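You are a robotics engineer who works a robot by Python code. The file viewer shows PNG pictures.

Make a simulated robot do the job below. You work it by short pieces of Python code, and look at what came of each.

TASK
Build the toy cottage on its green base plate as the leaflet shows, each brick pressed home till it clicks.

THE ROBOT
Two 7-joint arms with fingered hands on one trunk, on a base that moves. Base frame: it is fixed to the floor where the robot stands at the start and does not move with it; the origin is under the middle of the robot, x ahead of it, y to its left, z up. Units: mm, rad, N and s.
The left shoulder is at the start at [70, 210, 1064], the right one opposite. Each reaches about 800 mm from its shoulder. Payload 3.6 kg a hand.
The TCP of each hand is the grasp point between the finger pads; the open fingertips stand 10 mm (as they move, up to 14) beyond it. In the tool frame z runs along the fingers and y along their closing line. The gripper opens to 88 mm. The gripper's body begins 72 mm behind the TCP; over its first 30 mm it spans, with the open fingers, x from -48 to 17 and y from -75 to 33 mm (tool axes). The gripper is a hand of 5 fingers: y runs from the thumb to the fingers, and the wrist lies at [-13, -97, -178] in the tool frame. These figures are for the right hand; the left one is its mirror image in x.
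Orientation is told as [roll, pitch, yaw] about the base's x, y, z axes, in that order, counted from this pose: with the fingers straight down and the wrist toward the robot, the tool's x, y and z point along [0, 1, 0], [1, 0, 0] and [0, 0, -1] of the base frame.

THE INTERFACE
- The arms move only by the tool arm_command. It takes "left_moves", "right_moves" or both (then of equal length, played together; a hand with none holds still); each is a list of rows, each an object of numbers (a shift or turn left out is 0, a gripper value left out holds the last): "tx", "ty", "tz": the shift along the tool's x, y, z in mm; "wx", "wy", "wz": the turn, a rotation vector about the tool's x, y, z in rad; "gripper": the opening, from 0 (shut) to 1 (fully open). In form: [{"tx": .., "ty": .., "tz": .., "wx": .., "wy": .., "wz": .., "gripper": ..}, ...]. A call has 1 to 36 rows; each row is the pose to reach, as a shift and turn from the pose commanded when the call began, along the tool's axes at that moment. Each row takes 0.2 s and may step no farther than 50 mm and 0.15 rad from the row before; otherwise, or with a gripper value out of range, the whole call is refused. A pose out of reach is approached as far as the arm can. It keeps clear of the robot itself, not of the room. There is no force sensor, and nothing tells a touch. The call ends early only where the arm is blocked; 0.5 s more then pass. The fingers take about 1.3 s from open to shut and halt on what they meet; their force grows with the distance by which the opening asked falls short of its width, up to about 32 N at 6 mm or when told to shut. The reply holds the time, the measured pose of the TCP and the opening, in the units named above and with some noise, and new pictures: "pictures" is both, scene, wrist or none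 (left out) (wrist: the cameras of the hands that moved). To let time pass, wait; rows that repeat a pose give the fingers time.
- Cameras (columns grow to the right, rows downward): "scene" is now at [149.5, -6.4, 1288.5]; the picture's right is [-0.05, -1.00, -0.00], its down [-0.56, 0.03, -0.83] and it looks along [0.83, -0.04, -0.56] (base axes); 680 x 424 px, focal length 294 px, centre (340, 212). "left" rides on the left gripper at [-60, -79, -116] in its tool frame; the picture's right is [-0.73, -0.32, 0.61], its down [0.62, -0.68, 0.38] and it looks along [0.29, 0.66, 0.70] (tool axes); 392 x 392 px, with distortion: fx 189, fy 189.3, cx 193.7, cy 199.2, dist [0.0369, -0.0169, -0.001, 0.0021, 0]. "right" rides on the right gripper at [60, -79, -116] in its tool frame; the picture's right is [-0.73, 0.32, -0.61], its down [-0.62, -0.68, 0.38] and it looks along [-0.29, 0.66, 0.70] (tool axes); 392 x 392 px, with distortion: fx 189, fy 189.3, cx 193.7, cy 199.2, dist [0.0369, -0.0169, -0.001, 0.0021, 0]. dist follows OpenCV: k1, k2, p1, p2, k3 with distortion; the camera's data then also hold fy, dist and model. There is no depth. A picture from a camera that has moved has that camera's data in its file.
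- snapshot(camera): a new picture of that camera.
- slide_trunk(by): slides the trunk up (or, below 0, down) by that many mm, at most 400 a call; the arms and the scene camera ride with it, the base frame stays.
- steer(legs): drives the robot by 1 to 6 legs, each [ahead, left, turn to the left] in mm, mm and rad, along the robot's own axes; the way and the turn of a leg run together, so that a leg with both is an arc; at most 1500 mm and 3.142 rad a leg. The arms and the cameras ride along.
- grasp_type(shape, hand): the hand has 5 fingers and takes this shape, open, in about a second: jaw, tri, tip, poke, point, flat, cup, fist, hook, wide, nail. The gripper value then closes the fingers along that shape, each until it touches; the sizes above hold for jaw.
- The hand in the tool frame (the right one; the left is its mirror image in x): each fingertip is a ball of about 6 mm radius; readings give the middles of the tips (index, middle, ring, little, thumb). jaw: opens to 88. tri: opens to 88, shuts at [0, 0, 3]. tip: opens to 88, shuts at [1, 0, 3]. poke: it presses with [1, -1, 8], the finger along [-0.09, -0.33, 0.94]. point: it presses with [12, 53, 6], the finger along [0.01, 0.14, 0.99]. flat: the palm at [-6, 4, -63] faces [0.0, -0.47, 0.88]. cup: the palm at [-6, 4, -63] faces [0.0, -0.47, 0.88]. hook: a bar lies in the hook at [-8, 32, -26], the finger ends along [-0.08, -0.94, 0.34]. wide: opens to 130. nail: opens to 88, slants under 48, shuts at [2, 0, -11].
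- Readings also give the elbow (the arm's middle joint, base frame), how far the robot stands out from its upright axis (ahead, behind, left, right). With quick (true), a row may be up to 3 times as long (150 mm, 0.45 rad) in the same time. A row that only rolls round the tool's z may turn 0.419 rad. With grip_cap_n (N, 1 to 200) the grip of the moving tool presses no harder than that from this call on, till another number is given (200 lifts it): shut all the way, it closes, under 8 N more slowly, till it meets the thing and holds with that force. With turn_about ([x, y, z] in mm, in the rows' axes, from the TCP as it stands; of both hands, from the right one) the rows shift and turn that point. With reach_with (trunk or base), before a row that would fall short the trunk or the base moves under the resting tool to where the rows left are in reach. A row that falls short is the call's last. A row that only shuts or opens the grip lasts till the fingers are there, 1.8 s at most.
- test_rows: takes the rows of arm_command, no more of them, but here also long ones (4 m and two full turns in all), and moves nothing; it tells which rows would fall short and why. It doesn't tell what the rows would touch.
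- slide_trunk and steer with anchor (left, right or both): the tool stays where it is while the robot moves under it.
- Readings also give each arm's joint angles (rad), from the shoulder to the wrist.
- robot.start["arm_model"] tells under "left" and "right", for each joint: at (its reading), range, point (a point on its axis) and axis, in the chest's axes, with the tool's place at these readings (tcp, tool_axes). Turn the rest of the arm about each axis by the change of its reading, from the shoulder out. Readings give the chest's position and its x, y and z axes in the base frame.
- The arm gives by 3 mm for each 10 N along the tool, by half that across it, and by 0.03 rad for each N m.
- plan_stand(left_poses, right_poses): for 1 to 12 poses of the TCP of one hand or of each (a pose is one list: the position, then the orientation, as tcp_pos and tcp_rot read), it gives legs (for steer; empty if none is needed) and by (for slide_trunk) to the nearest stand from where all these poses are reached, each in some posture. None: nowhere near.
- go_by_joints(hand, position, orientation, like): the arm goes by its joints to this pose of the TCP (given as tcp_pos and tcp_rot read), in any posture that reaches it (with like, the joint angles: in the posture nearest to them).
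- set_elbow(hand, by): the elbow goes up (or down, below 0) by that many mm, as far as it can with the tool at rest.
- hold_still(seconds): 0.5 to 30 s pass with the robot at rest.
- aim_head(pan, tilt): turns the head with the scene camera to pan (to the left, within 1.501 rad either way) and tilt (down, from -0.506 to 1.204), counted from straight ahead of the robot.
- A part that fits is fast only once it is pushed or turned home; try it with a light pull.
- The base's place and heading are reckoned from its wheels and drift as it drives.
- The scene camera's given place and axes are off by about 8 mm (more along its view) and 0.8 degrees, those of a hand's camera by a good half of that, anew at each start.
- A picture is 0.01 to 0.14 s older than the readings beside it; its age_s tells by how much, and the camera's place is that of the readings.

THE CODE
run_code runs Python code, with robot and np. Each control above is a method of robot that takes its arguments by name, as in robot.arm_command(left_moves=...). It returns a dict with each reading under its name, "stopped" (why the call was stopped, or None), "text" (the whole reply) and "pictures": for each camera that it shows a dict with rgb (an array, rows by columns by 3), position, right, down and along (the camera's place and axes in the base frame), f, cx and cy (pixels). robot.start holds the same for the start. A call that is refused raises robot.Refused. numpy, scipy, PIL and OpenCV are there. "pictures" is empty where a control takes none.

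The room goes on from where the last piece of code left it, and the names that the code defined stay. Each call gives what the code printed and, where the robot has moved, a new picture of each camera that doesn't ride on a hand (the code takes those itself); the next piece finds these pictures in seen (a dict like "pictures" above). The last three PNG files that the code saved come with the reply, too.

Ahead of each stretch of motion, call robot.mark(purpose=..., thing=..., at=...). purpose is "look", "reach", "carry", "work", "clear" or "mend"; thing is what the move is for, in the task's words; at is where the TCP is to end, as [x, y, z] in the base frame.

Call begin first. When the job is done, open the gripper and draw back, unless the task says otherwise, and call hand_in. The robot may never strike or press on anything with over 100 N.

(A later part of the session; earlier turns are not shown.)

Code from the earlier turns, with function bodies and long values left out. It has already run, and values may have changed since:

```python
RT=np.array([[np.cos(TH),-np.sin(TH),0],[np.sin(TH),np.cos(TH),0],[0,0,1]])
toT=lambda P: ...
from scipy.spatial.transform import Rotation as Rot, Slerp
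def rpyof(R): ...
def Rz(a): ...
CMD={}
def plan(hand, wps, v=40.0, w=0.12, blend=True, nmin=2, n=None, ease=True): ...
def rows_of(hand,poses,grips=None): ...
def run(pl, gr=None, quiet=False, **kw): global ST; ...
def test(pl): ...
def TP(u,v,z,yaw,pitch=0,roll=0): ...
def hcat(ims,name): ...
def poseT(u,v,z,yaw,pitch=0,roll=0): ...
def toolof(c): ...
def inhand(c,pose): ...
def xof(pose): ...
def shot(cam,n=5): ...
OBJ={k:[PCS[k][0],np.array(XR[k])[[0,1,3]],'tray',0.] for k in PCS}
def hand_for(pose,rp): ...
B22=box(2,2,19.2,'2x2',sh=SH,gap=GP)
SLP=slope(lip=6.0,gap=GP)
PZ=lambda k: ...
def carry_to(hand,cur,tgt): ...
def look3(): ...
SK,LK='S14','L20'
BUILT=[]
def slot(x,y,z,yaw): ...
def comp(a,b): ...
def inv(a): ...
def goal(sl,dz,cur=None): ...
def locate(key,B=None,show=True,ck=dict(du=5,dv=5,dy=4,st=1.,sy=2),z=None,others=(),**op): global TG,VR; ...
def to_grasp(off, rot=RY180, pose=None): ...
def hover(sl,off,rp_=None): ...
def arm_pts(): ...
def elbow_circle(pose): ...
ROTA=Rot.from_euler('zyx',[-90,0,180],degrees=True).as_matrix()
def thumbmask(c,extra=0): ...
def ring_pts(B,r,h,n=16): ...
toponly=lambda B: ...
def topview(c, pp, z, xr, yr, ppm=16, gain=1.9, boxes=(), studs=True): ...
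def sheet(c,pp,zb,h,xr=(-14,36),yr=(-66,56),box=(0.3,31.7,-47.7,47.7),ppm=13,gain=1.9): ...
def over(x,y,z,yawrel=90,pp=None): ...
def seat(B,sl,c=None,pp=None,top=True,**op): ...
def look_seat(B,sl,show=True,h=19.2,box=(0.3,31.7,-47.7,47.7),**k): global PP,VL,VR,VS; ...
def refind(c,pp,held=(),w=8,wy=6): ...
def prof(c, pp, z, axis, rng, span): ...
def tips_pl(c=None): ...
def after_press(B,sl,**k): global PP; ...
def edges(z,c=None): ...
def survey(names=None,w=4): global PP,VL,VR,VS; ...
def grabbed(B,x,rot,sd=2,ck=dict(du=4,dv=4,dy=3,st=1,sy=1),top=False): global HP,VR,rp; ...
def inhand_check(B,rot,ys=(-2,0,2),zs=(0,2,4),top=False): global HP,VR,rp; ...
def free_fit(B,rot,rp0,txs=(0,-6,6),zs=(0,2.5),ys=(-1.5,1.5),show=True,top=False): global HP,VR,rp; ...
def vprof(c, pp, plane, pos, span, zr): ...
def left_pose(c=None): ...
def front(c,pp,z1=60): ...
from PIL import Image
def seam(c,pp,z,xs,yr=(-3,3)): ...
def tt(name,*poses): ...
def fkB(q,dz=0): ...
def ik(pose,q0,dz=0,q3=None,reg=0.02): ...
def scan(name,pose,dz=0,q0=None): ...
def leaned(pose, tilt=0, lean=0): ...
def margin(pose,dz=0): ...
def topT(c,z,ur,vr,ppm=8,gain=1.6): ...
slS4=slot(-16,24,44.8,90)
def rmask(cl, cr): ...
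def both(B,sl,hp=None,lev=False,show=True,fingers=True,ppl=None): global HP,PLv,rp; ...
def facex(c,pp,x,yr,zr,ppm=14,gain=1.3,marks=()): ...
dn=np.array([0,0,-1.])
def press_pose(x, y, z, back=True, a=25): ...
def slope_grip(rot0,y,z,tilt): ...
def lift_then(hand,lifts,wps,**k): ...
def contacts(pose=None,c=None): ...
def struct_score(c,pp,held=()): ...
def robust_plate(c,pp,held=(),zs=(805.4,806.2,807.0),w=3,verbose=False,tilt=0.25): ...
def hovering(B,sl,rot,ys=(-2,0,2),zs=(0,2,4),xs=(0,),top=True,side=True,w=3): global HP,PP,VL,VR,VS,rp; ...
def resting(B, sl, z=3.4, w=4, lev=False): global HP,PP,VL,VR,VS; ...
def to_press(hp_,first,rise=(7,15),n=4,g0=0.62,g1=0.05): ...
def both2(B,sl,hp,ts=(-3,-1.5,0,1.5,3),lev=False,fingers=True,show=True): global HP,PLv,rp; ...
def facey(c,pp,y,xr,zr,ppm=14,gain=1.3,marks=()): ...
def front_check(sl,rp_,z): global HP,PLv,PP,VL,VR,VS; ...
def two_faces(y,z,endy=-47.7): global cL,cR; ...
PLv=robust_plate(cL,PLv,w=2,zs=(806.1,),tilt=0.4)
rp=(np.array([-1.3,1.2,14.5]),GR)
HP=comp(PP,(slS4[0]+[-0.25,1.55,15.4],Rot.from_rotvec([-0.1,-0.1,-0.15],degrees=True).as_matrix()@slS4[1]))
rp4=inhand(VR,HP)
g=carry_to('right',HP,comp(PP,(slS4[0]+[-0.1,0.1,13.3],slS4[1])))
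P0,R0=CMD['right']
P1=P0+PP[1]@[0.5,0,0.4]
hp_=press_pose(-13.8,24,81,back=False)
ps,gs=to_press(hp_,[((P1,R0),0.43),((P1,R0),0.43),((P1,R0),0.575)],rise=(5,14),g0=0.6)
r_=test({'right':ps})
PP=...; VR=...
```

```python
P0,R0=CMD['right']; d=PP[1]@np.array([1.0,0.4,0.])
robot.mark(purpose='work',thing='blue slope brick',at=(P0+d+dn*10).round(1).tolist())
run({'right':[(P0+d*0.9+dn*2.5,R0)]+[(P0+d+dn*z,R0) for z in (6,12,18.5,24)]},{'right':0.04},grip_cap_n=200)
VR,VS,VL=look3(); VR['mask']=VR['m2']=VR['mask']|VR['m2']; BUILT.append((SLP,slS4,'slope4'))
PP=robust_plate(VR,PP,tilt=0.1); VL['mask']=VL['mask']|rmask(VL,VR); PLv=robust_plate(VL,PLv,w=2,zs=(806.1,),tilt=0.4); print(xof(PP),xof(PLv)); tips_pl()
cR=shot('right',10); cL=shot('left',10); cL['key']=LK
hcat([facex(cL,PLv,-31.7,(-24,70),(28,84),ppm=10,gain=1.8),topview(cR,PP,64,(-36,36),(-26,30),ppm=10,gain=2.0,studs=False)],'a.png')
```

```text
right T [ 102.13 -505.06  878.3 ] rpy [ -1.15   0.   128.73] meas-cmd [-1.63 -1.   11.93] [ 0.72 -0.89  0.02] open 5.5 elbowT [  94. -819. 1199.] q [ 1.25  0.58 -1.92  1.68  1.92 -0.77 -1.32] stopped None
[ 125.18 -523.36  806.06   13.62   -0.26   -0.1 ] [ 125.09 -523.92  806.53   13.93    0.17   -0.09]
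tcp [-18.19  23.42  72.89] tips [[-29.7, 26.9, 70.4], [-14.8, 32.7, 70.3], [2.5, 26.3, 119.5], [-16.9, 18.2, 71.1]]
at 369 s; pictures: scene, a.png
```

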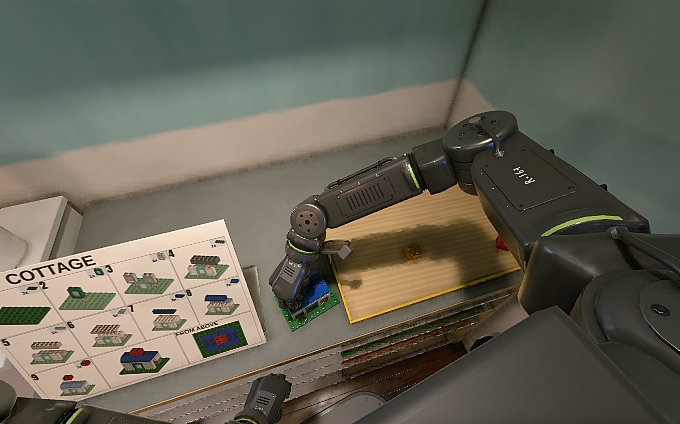

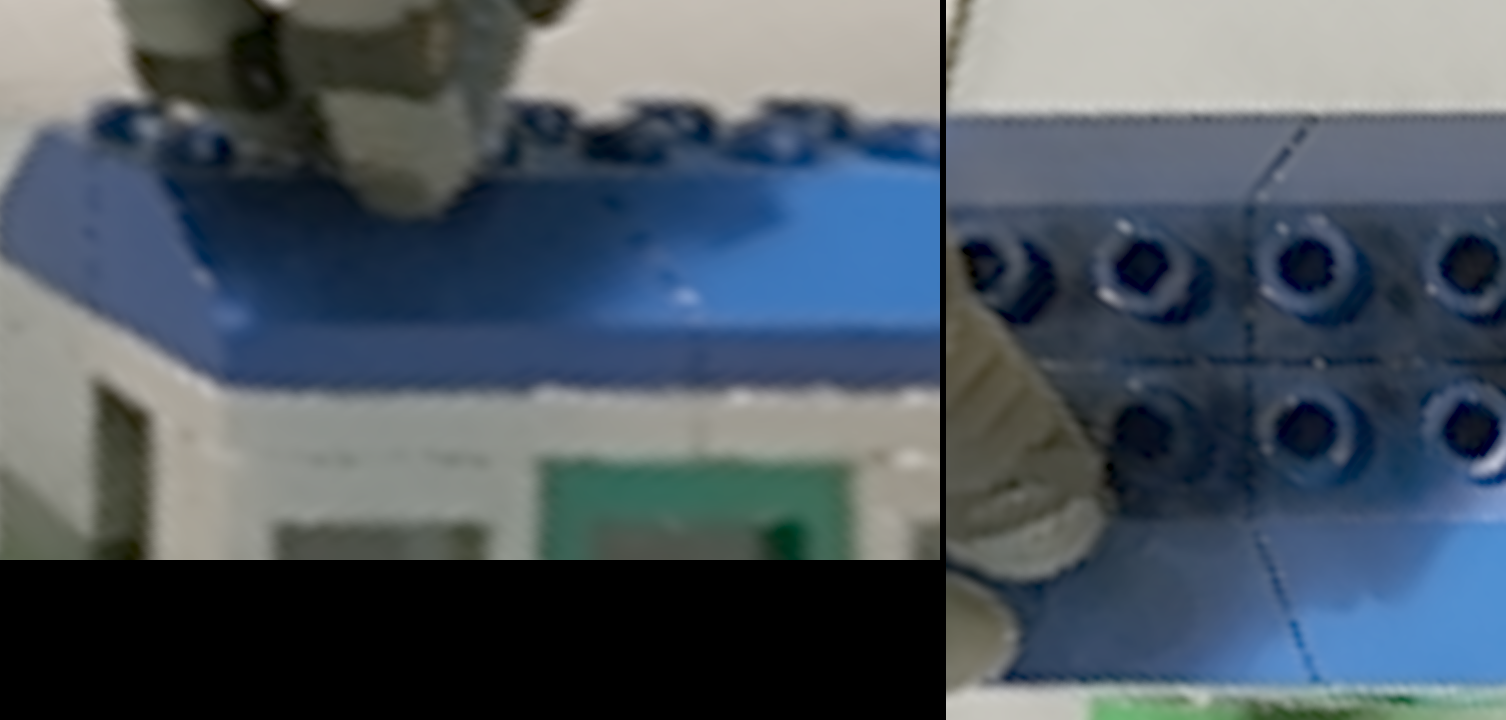

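```python
cS=shot('scene',16)
im=np.clip(cS['rgb'][290:410,0:270],0,255).astype(np.uint8); Image.fromarray(im).resize((1485,660),Image.LANCZOS).save('b.png')
B,pr_=PZ('red'); print(xof(pr_))
GO,GR=np.array([0,0.5,14.0]),ROTA
g=hand_for(pr_,(GO,GR)); print(toT(g[0]),np.degrees(rpyof(RT.T@g[1]))); elbow_circle(g)
hv=(g[0]+[0,0,26],g[1]); P0,R0=CMD['right']
pl=lift_then('right',(13,29),[(P0+[0,0,44]+RT@[4,-10,0],Rz(np.radians(-6))@R0),TP(175,-780,900,45),(hv[0]+[0,0,14]+RT@[4,8,0],Rz(np.radians(6))@hv[1]),hv],v=42,w=0.14); n=len(pl['right']); print(n)
r_=robot.test_rows(right_moves=rows_of('right',pl['right']+[g])); print(r_['text'])
scan('red',g,q0=[1.0,1.5,-1.6,1.9,.3,-.6,1.5]); scan('red hover',hv,q0=[1.0,1.5,-1.6,1.9,.3,-.6,1.5])
```

```text
[  103.43 -1053.12   806.06   -39.33     0.       0.  ]
[  103.04 -1052.8    820.06] [ -0.     0.   -39.33]
wrist [   20. -1001.   998.] d 462 r 192 min v -1010
24
every row is in reach
right fingertips at the last pose, as now bent (base frame): [[1171.0, -830.0, 813.0], [1170.0, -845.0, 814.0], [1159.0, -860.0, 862.0], [1159.0, -870.0, 868.0], [1159.0, -838.0, 815.0]]
red
    [ 1.37  1.5  -2.5   1.58 -0.01 -0.51  2.35] [ -106. -1005.  1262.]
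    [ 1.09  1.51 -2.2   1.58  0.02 -0.51  2.3 ] [ -112. -1007.  1259.]
    [ 0.81  1.52 -1.9   1.58  0.03 -0.51  2.26] [ -116. -1007.  1257.]
    [ 0.52  1.52 -1.6   1.58  0.04 -0.51  2.23] [ -120. -1008.  1255.]
    [ 0.24  1.52 -1.3   1.58  0.06 -0.51  2.2 ] [ -123. -1008.  1253.]
    [-0.05  1.52 -1.    1.58  0.07 -0.52  2.17] [ -127. -1009.  1251.]
    [-0.32  1.5  -0.7   1.58  0.09 -0.52  2.12] [ -132. -1009.  1248.]
    [-0.58  1.46 -0.4   1.58  0.12 -0.52  2.03] [ -143. -1009.  1241.]
    [-0.76  1.35 -0.1   1.58  0.22 -0.54  1.79] [ -169. -1008.  1221.]
    [-0.71  1.02  0.2   1.58  0.38 -0.65  1.2 ] [-225. -981. 1157.]
    [-0.5   0.61  0.5   1.58  0.41 -0.83  0.57] [-248. -907. 1067.]
red hover
    [ 1.5   1.62 -2.5   1.66  0.15 -0.53  2.07] [ -139. -1012.  1269.]
    [ 1.18  1.6  -2.2   1.66  0.13 -0.53  2.11] [ -135. -1012.  1272.]
    [ 0.87  1.6  -1.9   1.66  0.12 -0.53  2.13] [ -132. -1012.  1274.]
    [ 0.57  1.6  -1.6   1.66  0.12 -0.53  2.15] [ -130. -1011.  1275.]
    [ 0.26  1.6  -1.3   1.66  0.11 -0.52  2.17] [ -128. -1011.  1276.]
    [-0.05  1.6  -1.    1.66  0.1  -0.52  2.19] [ -126. -1011.  1278.]
    [-0.37  1.61 -0.7   1.66  0.08 -0.52  2.22] [ -122. -1010.  1280.]
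    [-0.7   1.65 -0.4   1.66  0.05 -0.52  2.3 ] [ -113. -1008.  1285.]
at 369 s; pictures: scene, b.png
```

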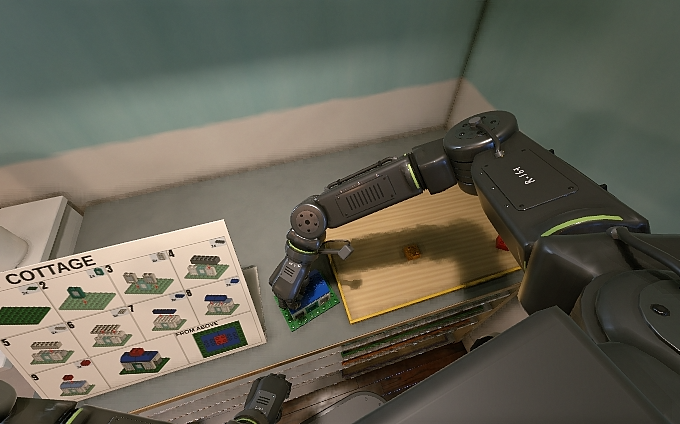

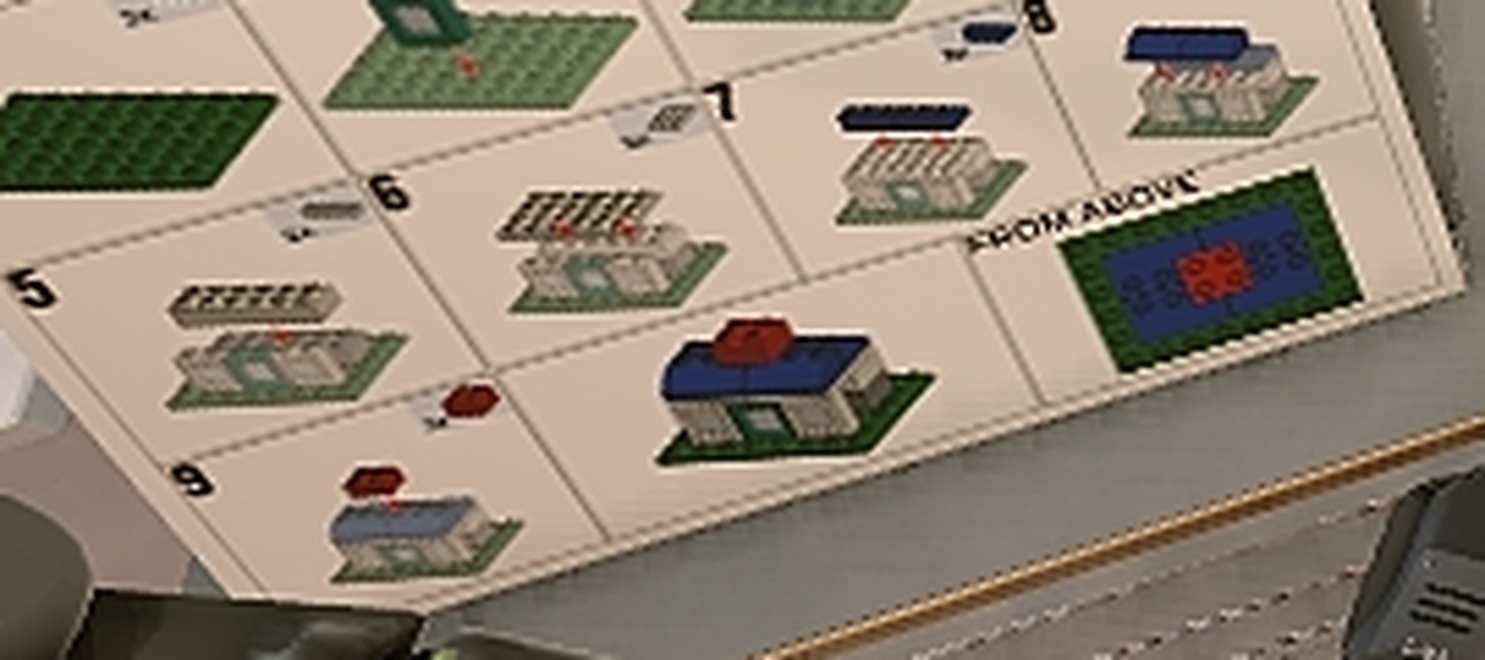

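```python
robot.mark(purpose='reach',thing='red 2x2 brick',at=g[0].round(1).tolist())
run(pl,{'right':[0.04,0.04]+list(np.clip(np.linspace(0.05,0.7,n-2),0,0.52))})
x=locate('red',ck=dict(du=7,dv=7,dy=10,st=1.,sy=2)); print(np.array(VR['tips'])[[0,1,4]])
cL=shot('left',10); cL['key']=LK; PLv=robust_plate(cL,PLv,w=2,zs=(806.1,),tilt=0.4); print(xof(PLv))
facex(cL,PLv,-31.7,(-60,80),(-6,84),ppm=9,gain=1.5).save('b.png')
```

```text
right T [  102.75 -1056.62   842.5 ] rpy [  0.69  -0.23 -39.72] meas-cmd [-0.29 -3.82 -3.56] [ 0.38 -0.61 -0.39] open 44.2 elbowT [ -132. -1012.  1272.] q [ 1.13  1.61 -2.17  1.66  0.07 -0.52  2.18] stopped None
edges n/median/inl [(177, 0.18, 0.94)]
red found [  102.29 -1052.41   805.66   -38.23] sd [0.08 0.19 0.3  0.18] arm [-0.72 -3.88 -4.01]
in tool [ 3.21 -2.65 35.97] rot [ -88.7     0.63 -179.69]
[[  7.6  29.4   3.5]
 [ -7.3  28.2   3.8]
 [  0.2 -29.9   1.7]]
[ 130.03 -525.25  807.25   13.2     0.41   -0.13]
at 374 s; pictures: scene, a.png, b.png
```

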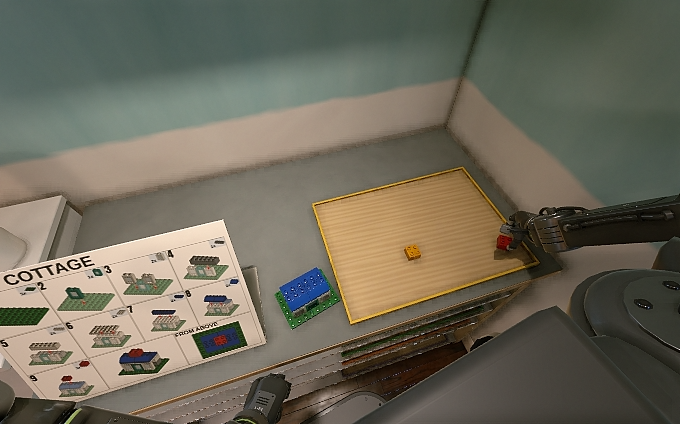

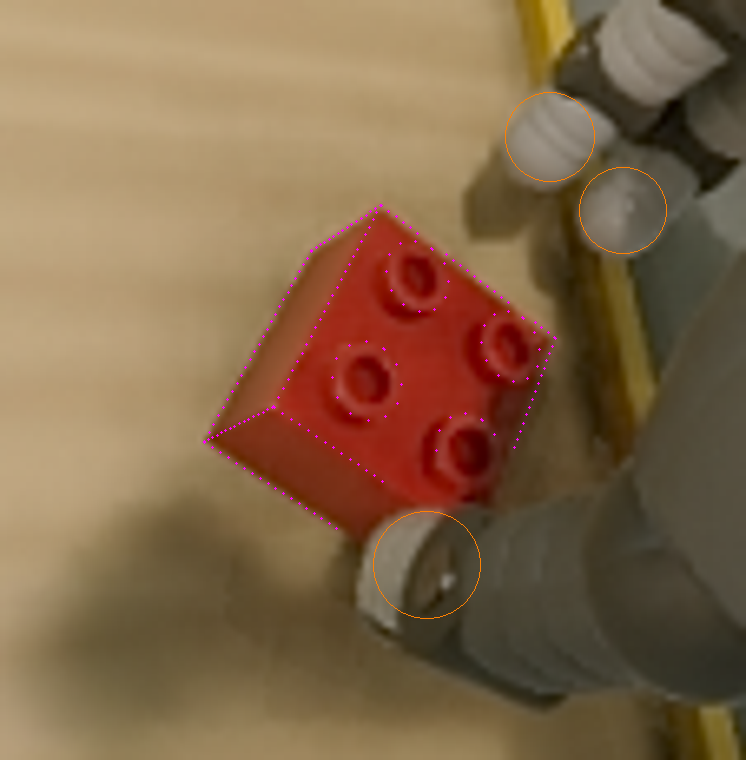

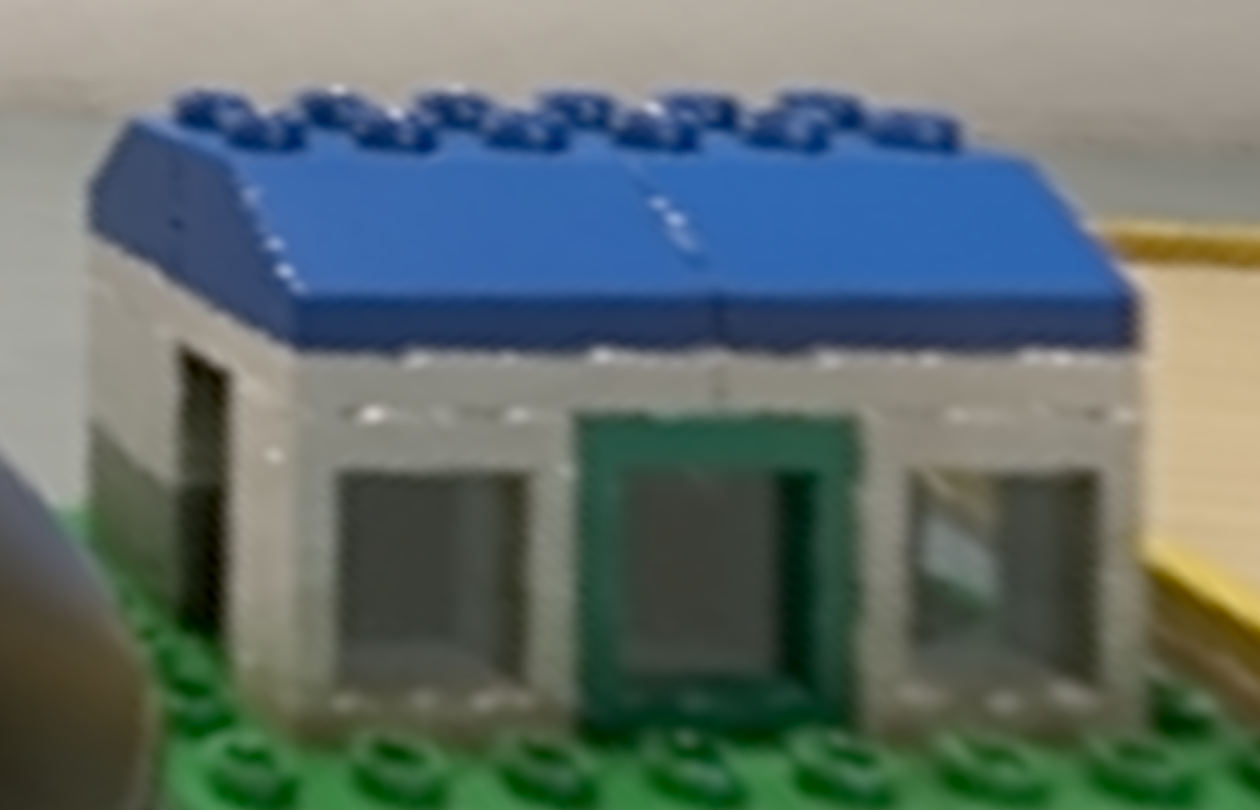

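```python
OBJ['red'][1][:]=x[[0,1,3]]
g=to_grasp((0,0.5,14.5),ROTA); print(toT(g[0]))
ps=plan('right',[(g[0]+[0,0,10],g[1]),g],n=4)
run({'right':ps+[g]*5},{'right':[0.52,0.52,0.52,0.5,0.45,0.40,0.35,0.30,0.25]},grip_cap_n=12)
grabbed(B22,x,ROTA); contacts(HP)
```

```text
[  103.01 -1048.1    824.59]
right T [  102.54 -1049.2    820.7 ] rpy [ -0.17   0.06 -38.34] meas-cmd [-0.47 -1.09 -3.89] [ 0.2  -0.48 -0.32] open 27.0 elbowT [ -116. -1009.  1260.] q [ 1.09  1.54 -2.2   1.61 -0.01 -0.52  2.29] stopped None
edges n/median/inl [(76, 0.15, 0.95)]
[  100.11 -1052.08   807.42   -37.25]
edges n/median/inl [(75, 0.09, 0.96)]
in-hand change [-0.01 -0.03 -0.02] [ 0.5  -0.49 -0.09]
in hand [-1.88 -0.3  14.32] [ 0.46 -0.31 -1.1 ] world [   99.97 -1052.09   807.44   -37.16     0.51    -0.48] [[7.4, 20.4, 2.6], [-8.1, 20.5, 2.4], [-0.5, -19.3, 1.6]]
tips in piece [[20.8, 8.8, 11.9], [20.6, -6.7, 12.1], [-19.1, 1.7, 12.6]]
at 378 s; pictures: scene, a.png
```

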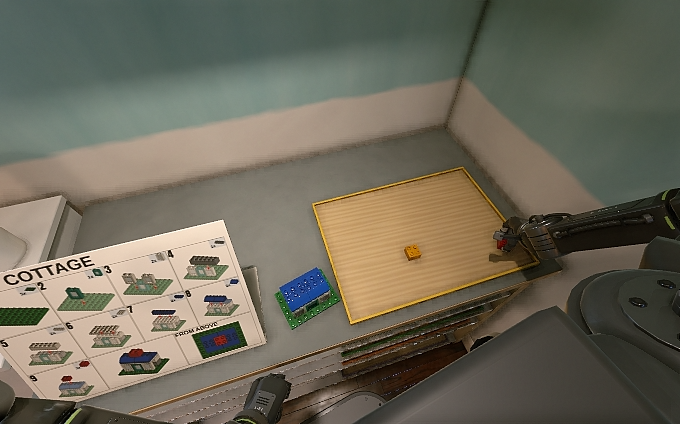

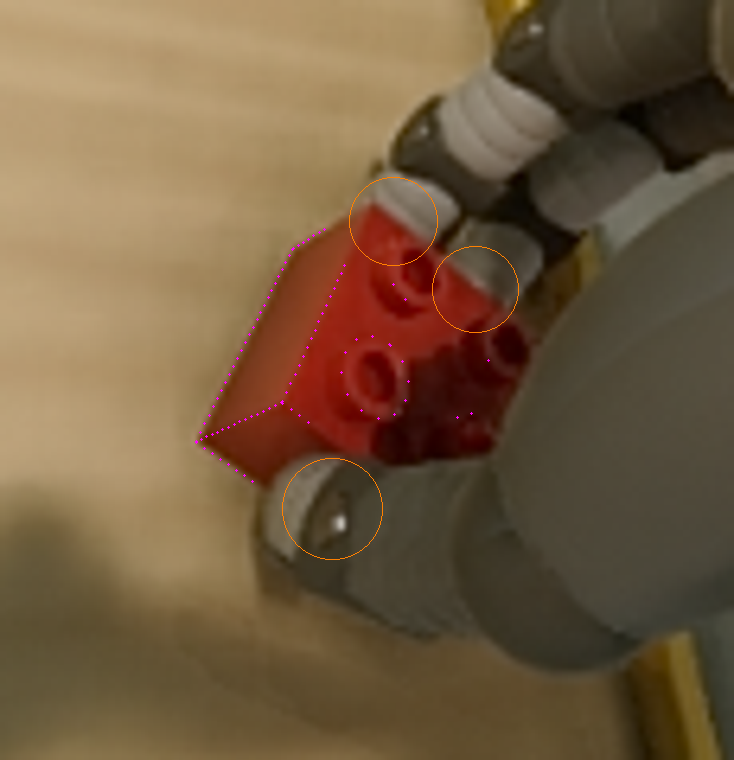

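```python
slR=slot(0,0,64,90); PP=poseT(129,-524.3,806.2,13.1)
rp=(np.array([-2.0,0.2,14.9]),rp[1]); rpR=rp
P0,R0=CMD['right']; off=np.array([0.8,2.2,0.5])@RT.T
h=hover(slR,(0,0,12)); h=(h[0]+off,h[1]); h2=(h[0]+[0,0,12]+PP[1]@[2,-22,0],Rz(np.radians(-5))@h[1]); print(toT(h[0]),np.degrees(rpyof(RT.T@h[1])))
mid=TP(165,-790,895,40)
pl={'right':plan('right',[(P0+[0,0,34]+RT@[3,8,0],Rz(np.radians(4))@R0),mid,h2,h],v=36,w=0.135)}; print(len(pl['right']),[comp(inv(PP),p)[0].round().tolist() for p in pl['right'][-7:]])
r_=test(pl)
if 'every row is in reach' in r_['text']:
    robot.mark(purpose='carry',thing='red 2x2 brick',at=hover(slR,(0,0,3.5))[0].round(1).tolist())
    run(pl); e,w_=hovering(B22,slR,None,ys=(-1,1),zs=(0,2),top=False,w=6); xb=both2(B22,slR,HP); contacts(HP); tips_pl()
```

```text
[ 127.99 -522.81  897.61] [  0.31  -0.45 102.  ]
20 [[-15.0, -176.0, 94.0], [-12.0, -143.0, 96.0], [-8.0, -110.0, 98.0], [-5.0, -77.0, 100.0], [-1.0, -45.0, 101.0], [0.0, -12.0, 98.0], [-1.0, 2.0, 91.0]]
every row is in reach
right fingertips at the last pose, as now bent (base frame): [[795.0, -434.0, 894.0], [802.0, -421.0, 895.0], [832.0, -425.0, 951.0], [837.0, -417.0, 956.0], [831.0, -450.0, 895.0]]
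right T [ 126.56 -524.96  895.8 ] rpy [ -0.11  -0.97 101.98] meas-cmd [-1.43 -2.15 -1.81] [ 0.6  -0.31 -0.03] open 27.1 elbowT [  78. -861. 1222.] q [ 1.31  0.74 -1.98  1.83  1.72 -0.51 -0.81] stopped None
3.4558 [-2.15  0.32 15.14] [0.11 0.15 0.12]
3.4544 [-2.13  0.28 15.1 ] [0.12 0.18 0.14]
3.4543 [-2.09  0.2  15.  ] [0.12 0.18 0.2 ]
3.4470 [-2.21  0.43 15.34] [0.15 0.24 0.1 ]
plate [ 131.12 -526.26  806.18   13.13    0.09    0.03] | arm [-1.28 -3.02 -1.83] [[7.6, 20.2, 3.6], [-6.2, 20.8, 3.2], [-0.5, -19.3, 1.6]]
PIECE-SLOT shift [-2.21  1.1  10.45] turn [ 0.41 -0.28 -0.39]
    [-2.27  0.78 10.76 -0.01 -0.56 -0.61] [3.45 5.97]
    [-2.26  0.77 10.76 -0.02 -0.55 -0.62] [3.44 5.97]
    [-2.27  0.81 10.76 -0.01 -0.57 -0.52] [3.44 5.96]
BOTH shift [-2.27  0.78 10.76] turn [-0.01 -0.56 -0.61] left plate [ 129.71 -525.14  807.15   13.43    0.75   -0.04] in hand [-2.09 -0.   14.81]
tips in piece [[20.1, 9.3, 11.6], [20.5, -4.5, 11.9], [-19.5, 1.8, 12.9]]
tcp [-4.4   0.57 89.57] tips [[-11.5, 21.0, 86.3], [2.3, 21.3, 86.7], [15.1, -3.7, 144.5], [-4.4, -18.7, 87.6]]
at 383 s; pictures: scene, a.png
```

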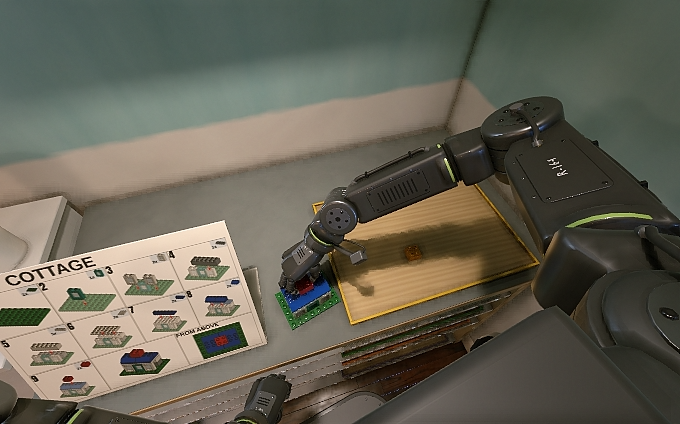

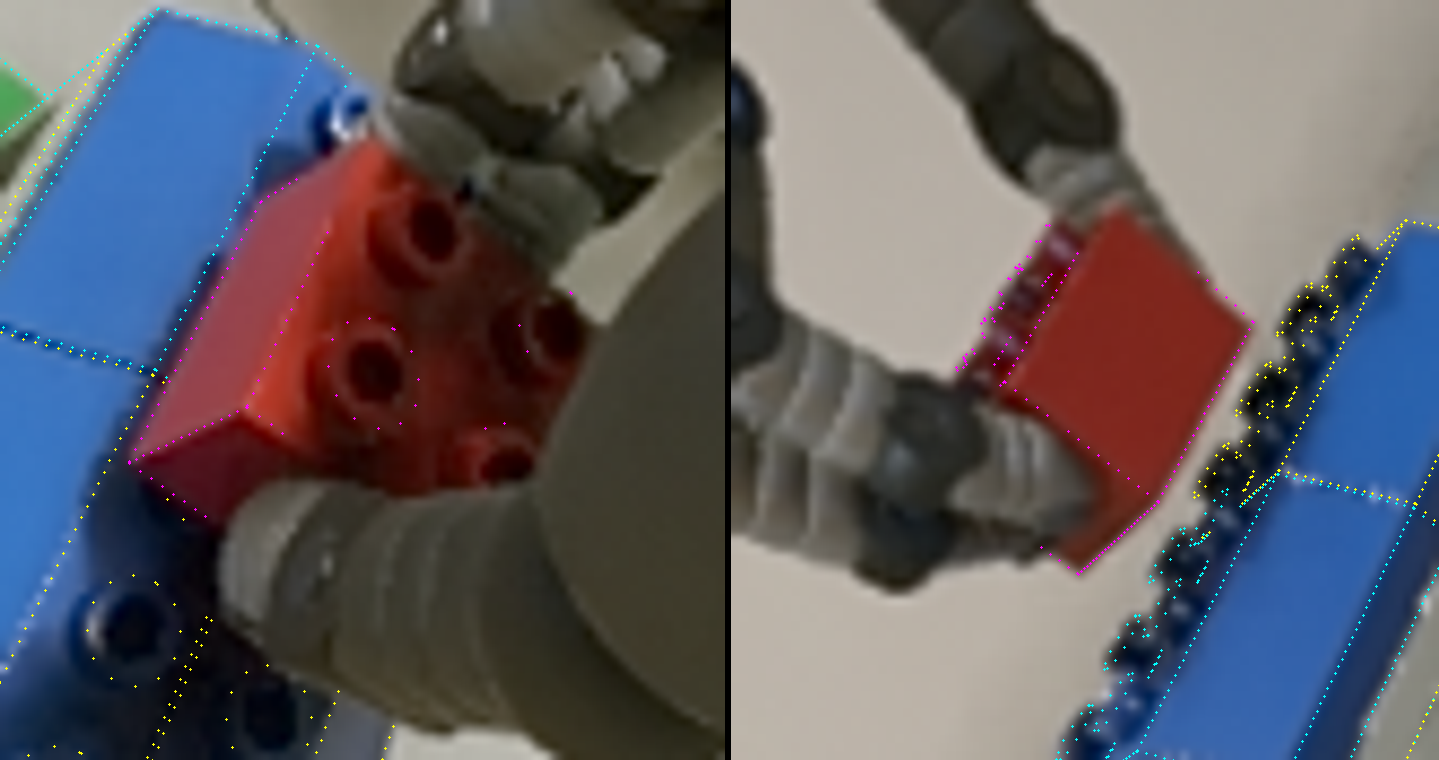

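```python
g=goal(slR,4.4); rpR=rp
run({'right':plan('right',[(g[0]+[0,0,2.5],g[1]),g],n=3)})
e,w_=hovering(B22,slR,None,ys=(0,),zs=(0,),top=False,w=2); xb=both2(B22,slR,HP,ts=(-1,0,1)); tips_pl()
```

```text
right T [ 128.63 -526.12  891.8 ] rpy [  0.23  -0.63 102.26] meas-cmd [-1.85 -3.09  0.56] [ 0.3  -0.59 -0.35] open 27.1 elbowT [  80. -855. 1220.] q [ 1.3   0.73 -1.97  1.81  1.74 -0.53 -0.83] stopped None
3.3873 [-2.19  0.13 14.9 ] [-0.31 -0.41 -0.09]
plate [ 130.12 -525.17  805.96   13.23   -0.      0.1 ] | arm [-2.04 -2.64  0.08] [[7.6, 20.2, 3.6], [-6.2, 20.8, 3.2], [-0.5, -19.3, 1.6]]
PIECE-SLOT shift [0.31 0.78 5.98] turn [-0.13 -0.57 -0.03]
    [ 0.19  0.57  6.24 -0.39 -0.49 -0.07] [3.38 5.18]
    [ 0.19  0.59  6.24 -0.35 -0.48 -0.07] [3.38 5.18]
    [ 0.19  0.59  6.24 -0.36 -0.48 -0.07] [3.37 5.18]
BOTH shift [0.19 0.57 6.24] turn [-0.39 -0.49 -0.07] left plate [ 129.56 -525.1   807.11   13.34    0.85    0.03] in hand [-2.07 -0.08 14.64]
tcp [-1.81  0.54 84.89] tips [[-9.1, 20.9, 81.5], [4.7, 21.3, 81.9], [18.1, -3.2, 139.7], [-1.6, -18.8, 83.1]]
at 384 s; pictures: scene, a.png
```

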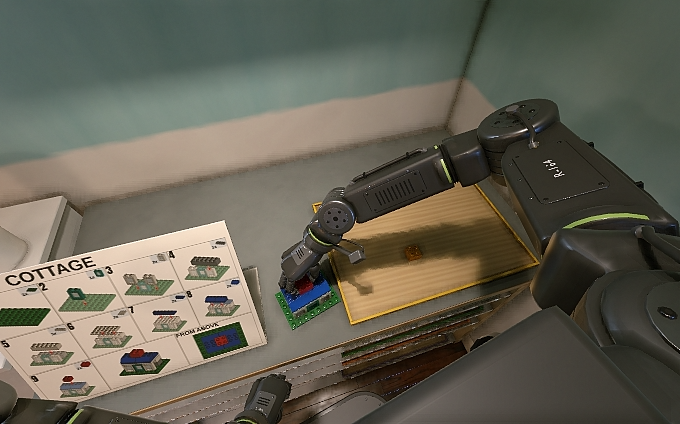

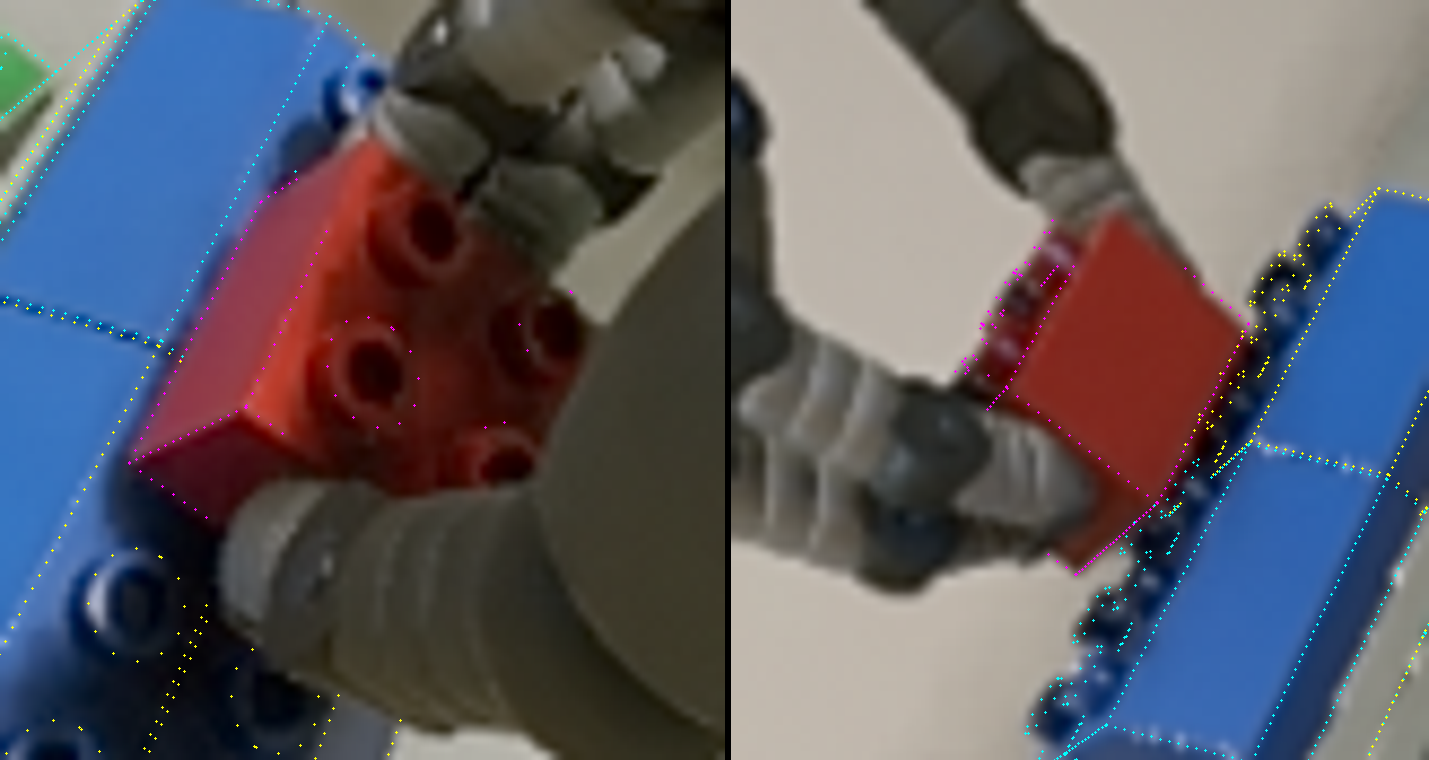

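```python
g=goal(slR,3.2)
run({'right':[(g[0]+[0,0,1.5],g[1]),g]})
e,w_=hovering(B22,slR,None,ys=(0,),zs=(0,),top=False,w=2); xb=both2(B22,slR,HP,ts=(-1,0,1)); tips_pl()
```

```text
right T [ 128.27 -525.49  889.2 ] rpy [  0.69  -0.86 102.32] meas-cmd [-2.31 -1.8   0.99] [ 0.16 -0.66 -0.37] open 27.6 elbowT [  78. -856. 1213.] q [ 1.29  0.73 -1.96  1.79  1.76 -0.53 -0.86] stopped None
3.2689 [-0.3   0.1  14.21] [-1.02  2.8  -1.99]
plate [ 130.02 -525.51  806.72   13.41   -0.02   -0.01] | arm [-2.42 -2.21  0.92] [[7.6, 20.2, 3.6], [-6.2, 20.8, 3.2], [-0.5, -19.3, 1.6]]
PIECE-SLOT shift [-1.93 -0.01  4.13] turn [1.04 2.66 1.81]
    [-0.31 -0.02  3.73  0.31  0.23 -0.33] [3.56 4.84]
    [-1.29  0.22  3.74  0.13  1.08  2.08] [3.24 4.77]
    [-1.28  0.26  3.76  0.18  1.    2.19] [3.24 4.77]
BOTH shift [-0.31 -0.02  3.73] turn [ 0.31  0.23 -0.33] left plate [ 130.97 -525.08  807.23   13.33    0.11   -0.1 ] in hand [-1.93  0.12 14.6 ]
tcp [-2.08 -0.34 82.34] tips [[-9.4, 20.0, 79.2], [4.5, 20.4, 79.4], [18.2, -4.5, 137.0], [-1.9, -19.6, 80.4]]
at 385 s; pictures: scene, a.png
```

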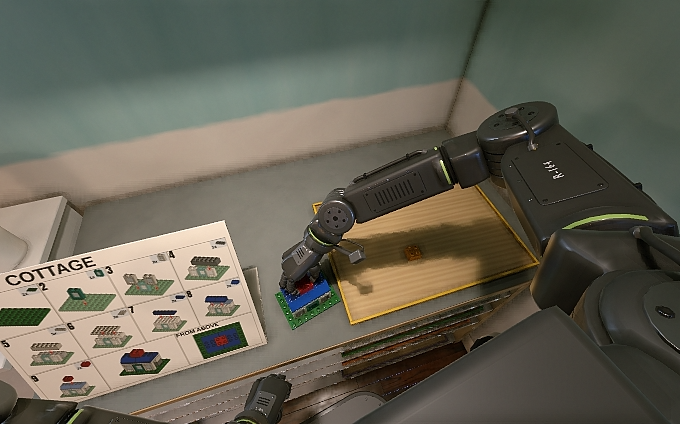

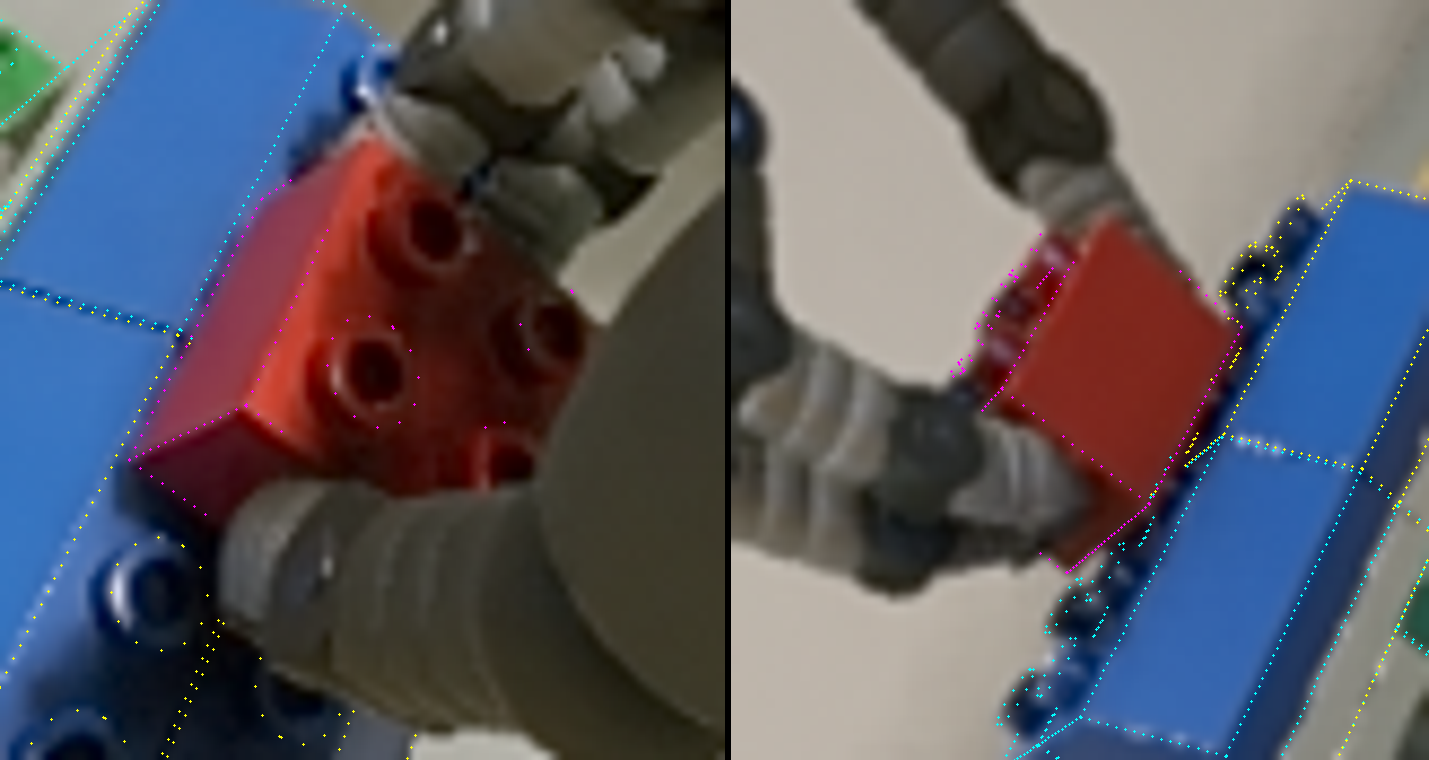

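```python
P0,R0=CMD['right']; offs=CMD['right'][0]-toolof(VR)[0]; offs[2]=0; b_=PP[1]@[0.25,0,0]
p,R=over(0,-0.5,104.5,90); hp_=(p+offs,R0)
robot.mark(purpose='work',thing='red 2x2 brick',at=(P0+dn*2).round(1).tolist())
first=[((P0+dn*2+b_,R0),0.25),((P0+dn*5+b_,R0),0.25),((P0+dn*5+b_,R0),0.25),((P0+dn*2+b_,R0),0.43),((P0+b_,R0),0.45)]
ps,gs=to_press(hp_,first,rise=(11,21),g0=0.45,n=3,g1=0.06); print([(p-P0).round(1).tolist() for p,_ in ps],np.round(gs,2))
run({'right':ps},{'right':gs},grip_cap_n=12)
q=comp(PP,(slR[0]+[0,0,2.5],slR[1]))
VR,VS,VL=look3(); VR['mask']=VR['m2']=VR['mask']|VR['m2']; PP=robust_plate(VR,PP,[(B22,q)],tilt=0.1); q=comp(PP,(slR[0]+[0,0,2.5],slR[1])); print(xof(PP))
xb=both2(B22,slR,q,ts=(-1.5,0,1.5)); seat(B22,slR,top=False); tips_pl()
```

```text
[[0.1, 0.2, -2.0], [0.1, 0.2, -5.0], [0.1, 0.2, -5.0], [0.1, 0.2, -2.0], [0.1, 0.2, 0.0], [0.0, 0.0, 11.0], [0.0, 0.0, 21.0], [0.4, 0.6, 23.0], [0.8, 1.1, 23.0], [1.3, 1.7, 23.0]] [0.25 0.25 0.25 0.43 0.45 0.45 0.45 0.3  0.15 0.06]
right T [ 130.89 -525.65  912.1 ] rpy [  0.92  -0.86 102.49] meas-cmd [-1.74 -2.28  0.88] [ 0.11 -0.43 -0.19] open 4.3 elbowT [  79. -862. 1227.] q [ 1.33  0.75 -1.95  1.84  1.76 -0.57 -0.81] stopped None
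[ 130.74 -524.32  805.89   13.27   -0.21    0.1 ]
    [-0.02 -0.02  3.24  0.15 -0.29 -0.03] [3.54 4.33]
    [-0.03 -0.01  3.23  0.18 -0.26 -0.04] [3.54 4.32]
    [-0.23  0.36  2.03  0.27  1.5   0.14] [3.53 2.81]
BOTH shift [-0.02 -0.02  3.24] turn [ 0.15 -0.29 -0.03] left plate [ 130.81 -525.14  807.16   13.38    0.42    0.01] in hand [-0.48 -0.3  38.85]
SEAT dz 3.05 tilt x 0.33 y -0.12 sd [0.21 0.28 0.22] corners [(1, -1, 3.0), (-1, -1, 2.9), (1, 1, 3.2), (-1, 1, 3.1)]
tcp [  0.16  -0.26 106.09] tips [[-6.1, 6.6, 104.3], [6.6, 7.5, 102.9], [22.3, -6.9, 151.3], [0.3, -7.5, 104.2]]
at 389 s; pictures: scene, a.png
```

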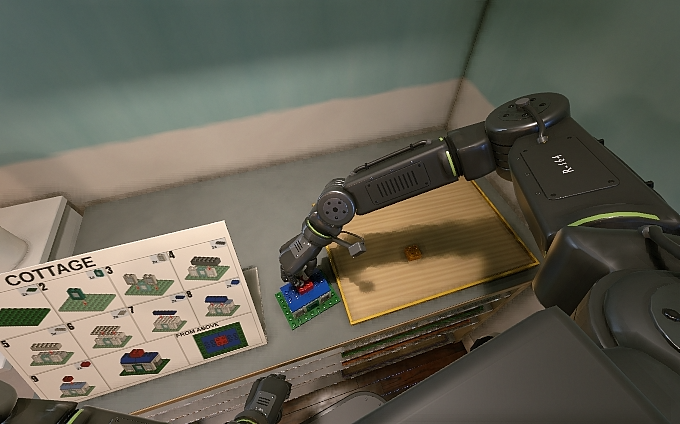

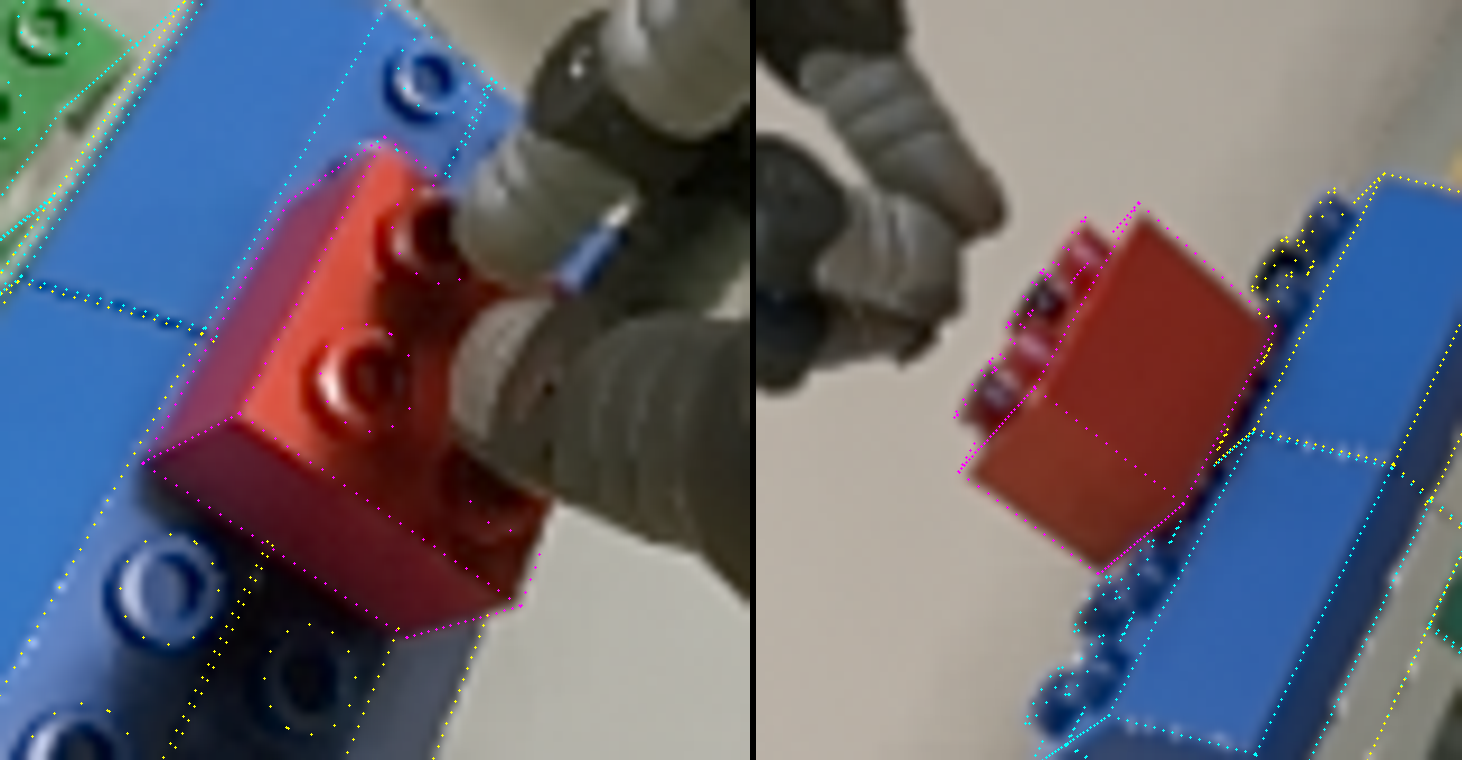

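```python
P0,R0=CMD['right']
robot.mark(purpose='work',thing='red 2x2 brick',at=(P0+dn*11).round(1).tolist())
run({'right':[(P0+dn*z,R0) for z in (3.5,7.5,13,19,24)]},{'right':0.05},grip_cap_n=200)
q=comp(PP,slR)
VR,VS,VL=look3(); VR['mask']=VR['m2']=VR['mask']|VR['m2']; PP=robust_plate(VR,PP,[(B22,q)],tilt=0.1); q=comp(PP,slR); print(xof(PP))
xb=both2(B22,slR,q,ts=(-1,0,1)); seat(B22,slR,top=False); tips_pl()
cR=shot('right',10); cL=shot('left',10); cL['key']=LK
hcat([facex(cL,PLv,-15.7,(-30,40),(50,95),ppm=11,gain=1.8,marks=[(-15.7,15.7,64,83.2)]),facey(cR,PP,-15.7,(-28,28),(50,95),ppm=11,gain=1.9,marks=[(-15.7,15.7,64,83.2)])],'b.png')
```

```text
right T [ 131.43 -520.76  902.1 ] rpy [  0.63  -1.66 102.72] meas-cmd [-1.2   2.61 14.88] [ 0.96 -0.53  0.03] open 5.7 elbowT [  80. -857. 1219.] q [ 1.29  0.73 -1.94  1.79  1.8  -0.56 -0.89] stopped None
[ 131.04 -525.18  807.09   13.41   -0.26    0.04]
    [ 0. -0. -0.  0. -0.  0.] [4.01 3.01]
    [ 0.13  0.   -0.14  0.16 -0.25 -0.  ] [4.   2.98]
    [ 0.14  0.   -0.09  0.21 -0.38 -0.01] [4.   2.96]
BOTH shift [ 0. -0. -0.] turn [ 0. -0.  0.] left plate [ 132.19 -524.77  806.96   13.31    0.32   -0.04] in hand [-0.31 -5.42 31.45]
SEAT dz 0.17 tilt x 0.72 y -0.19 sd [0.21 0.28 0.23] corners [(1, -1, 0.0), (-1, -1, -0.1), (1, 1, 0.4), (-1, 1, 0.3)]
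tcp [ 0.19  4.52 95.59] tips [[-6.7, 9.1, 94.3], [7.3, 9.6, 93.9], [21.4, -3.2, 141.0], [-0.5, -7.9, 92.7]]
at 390 s; pictures: scene, a.png, b.png
```

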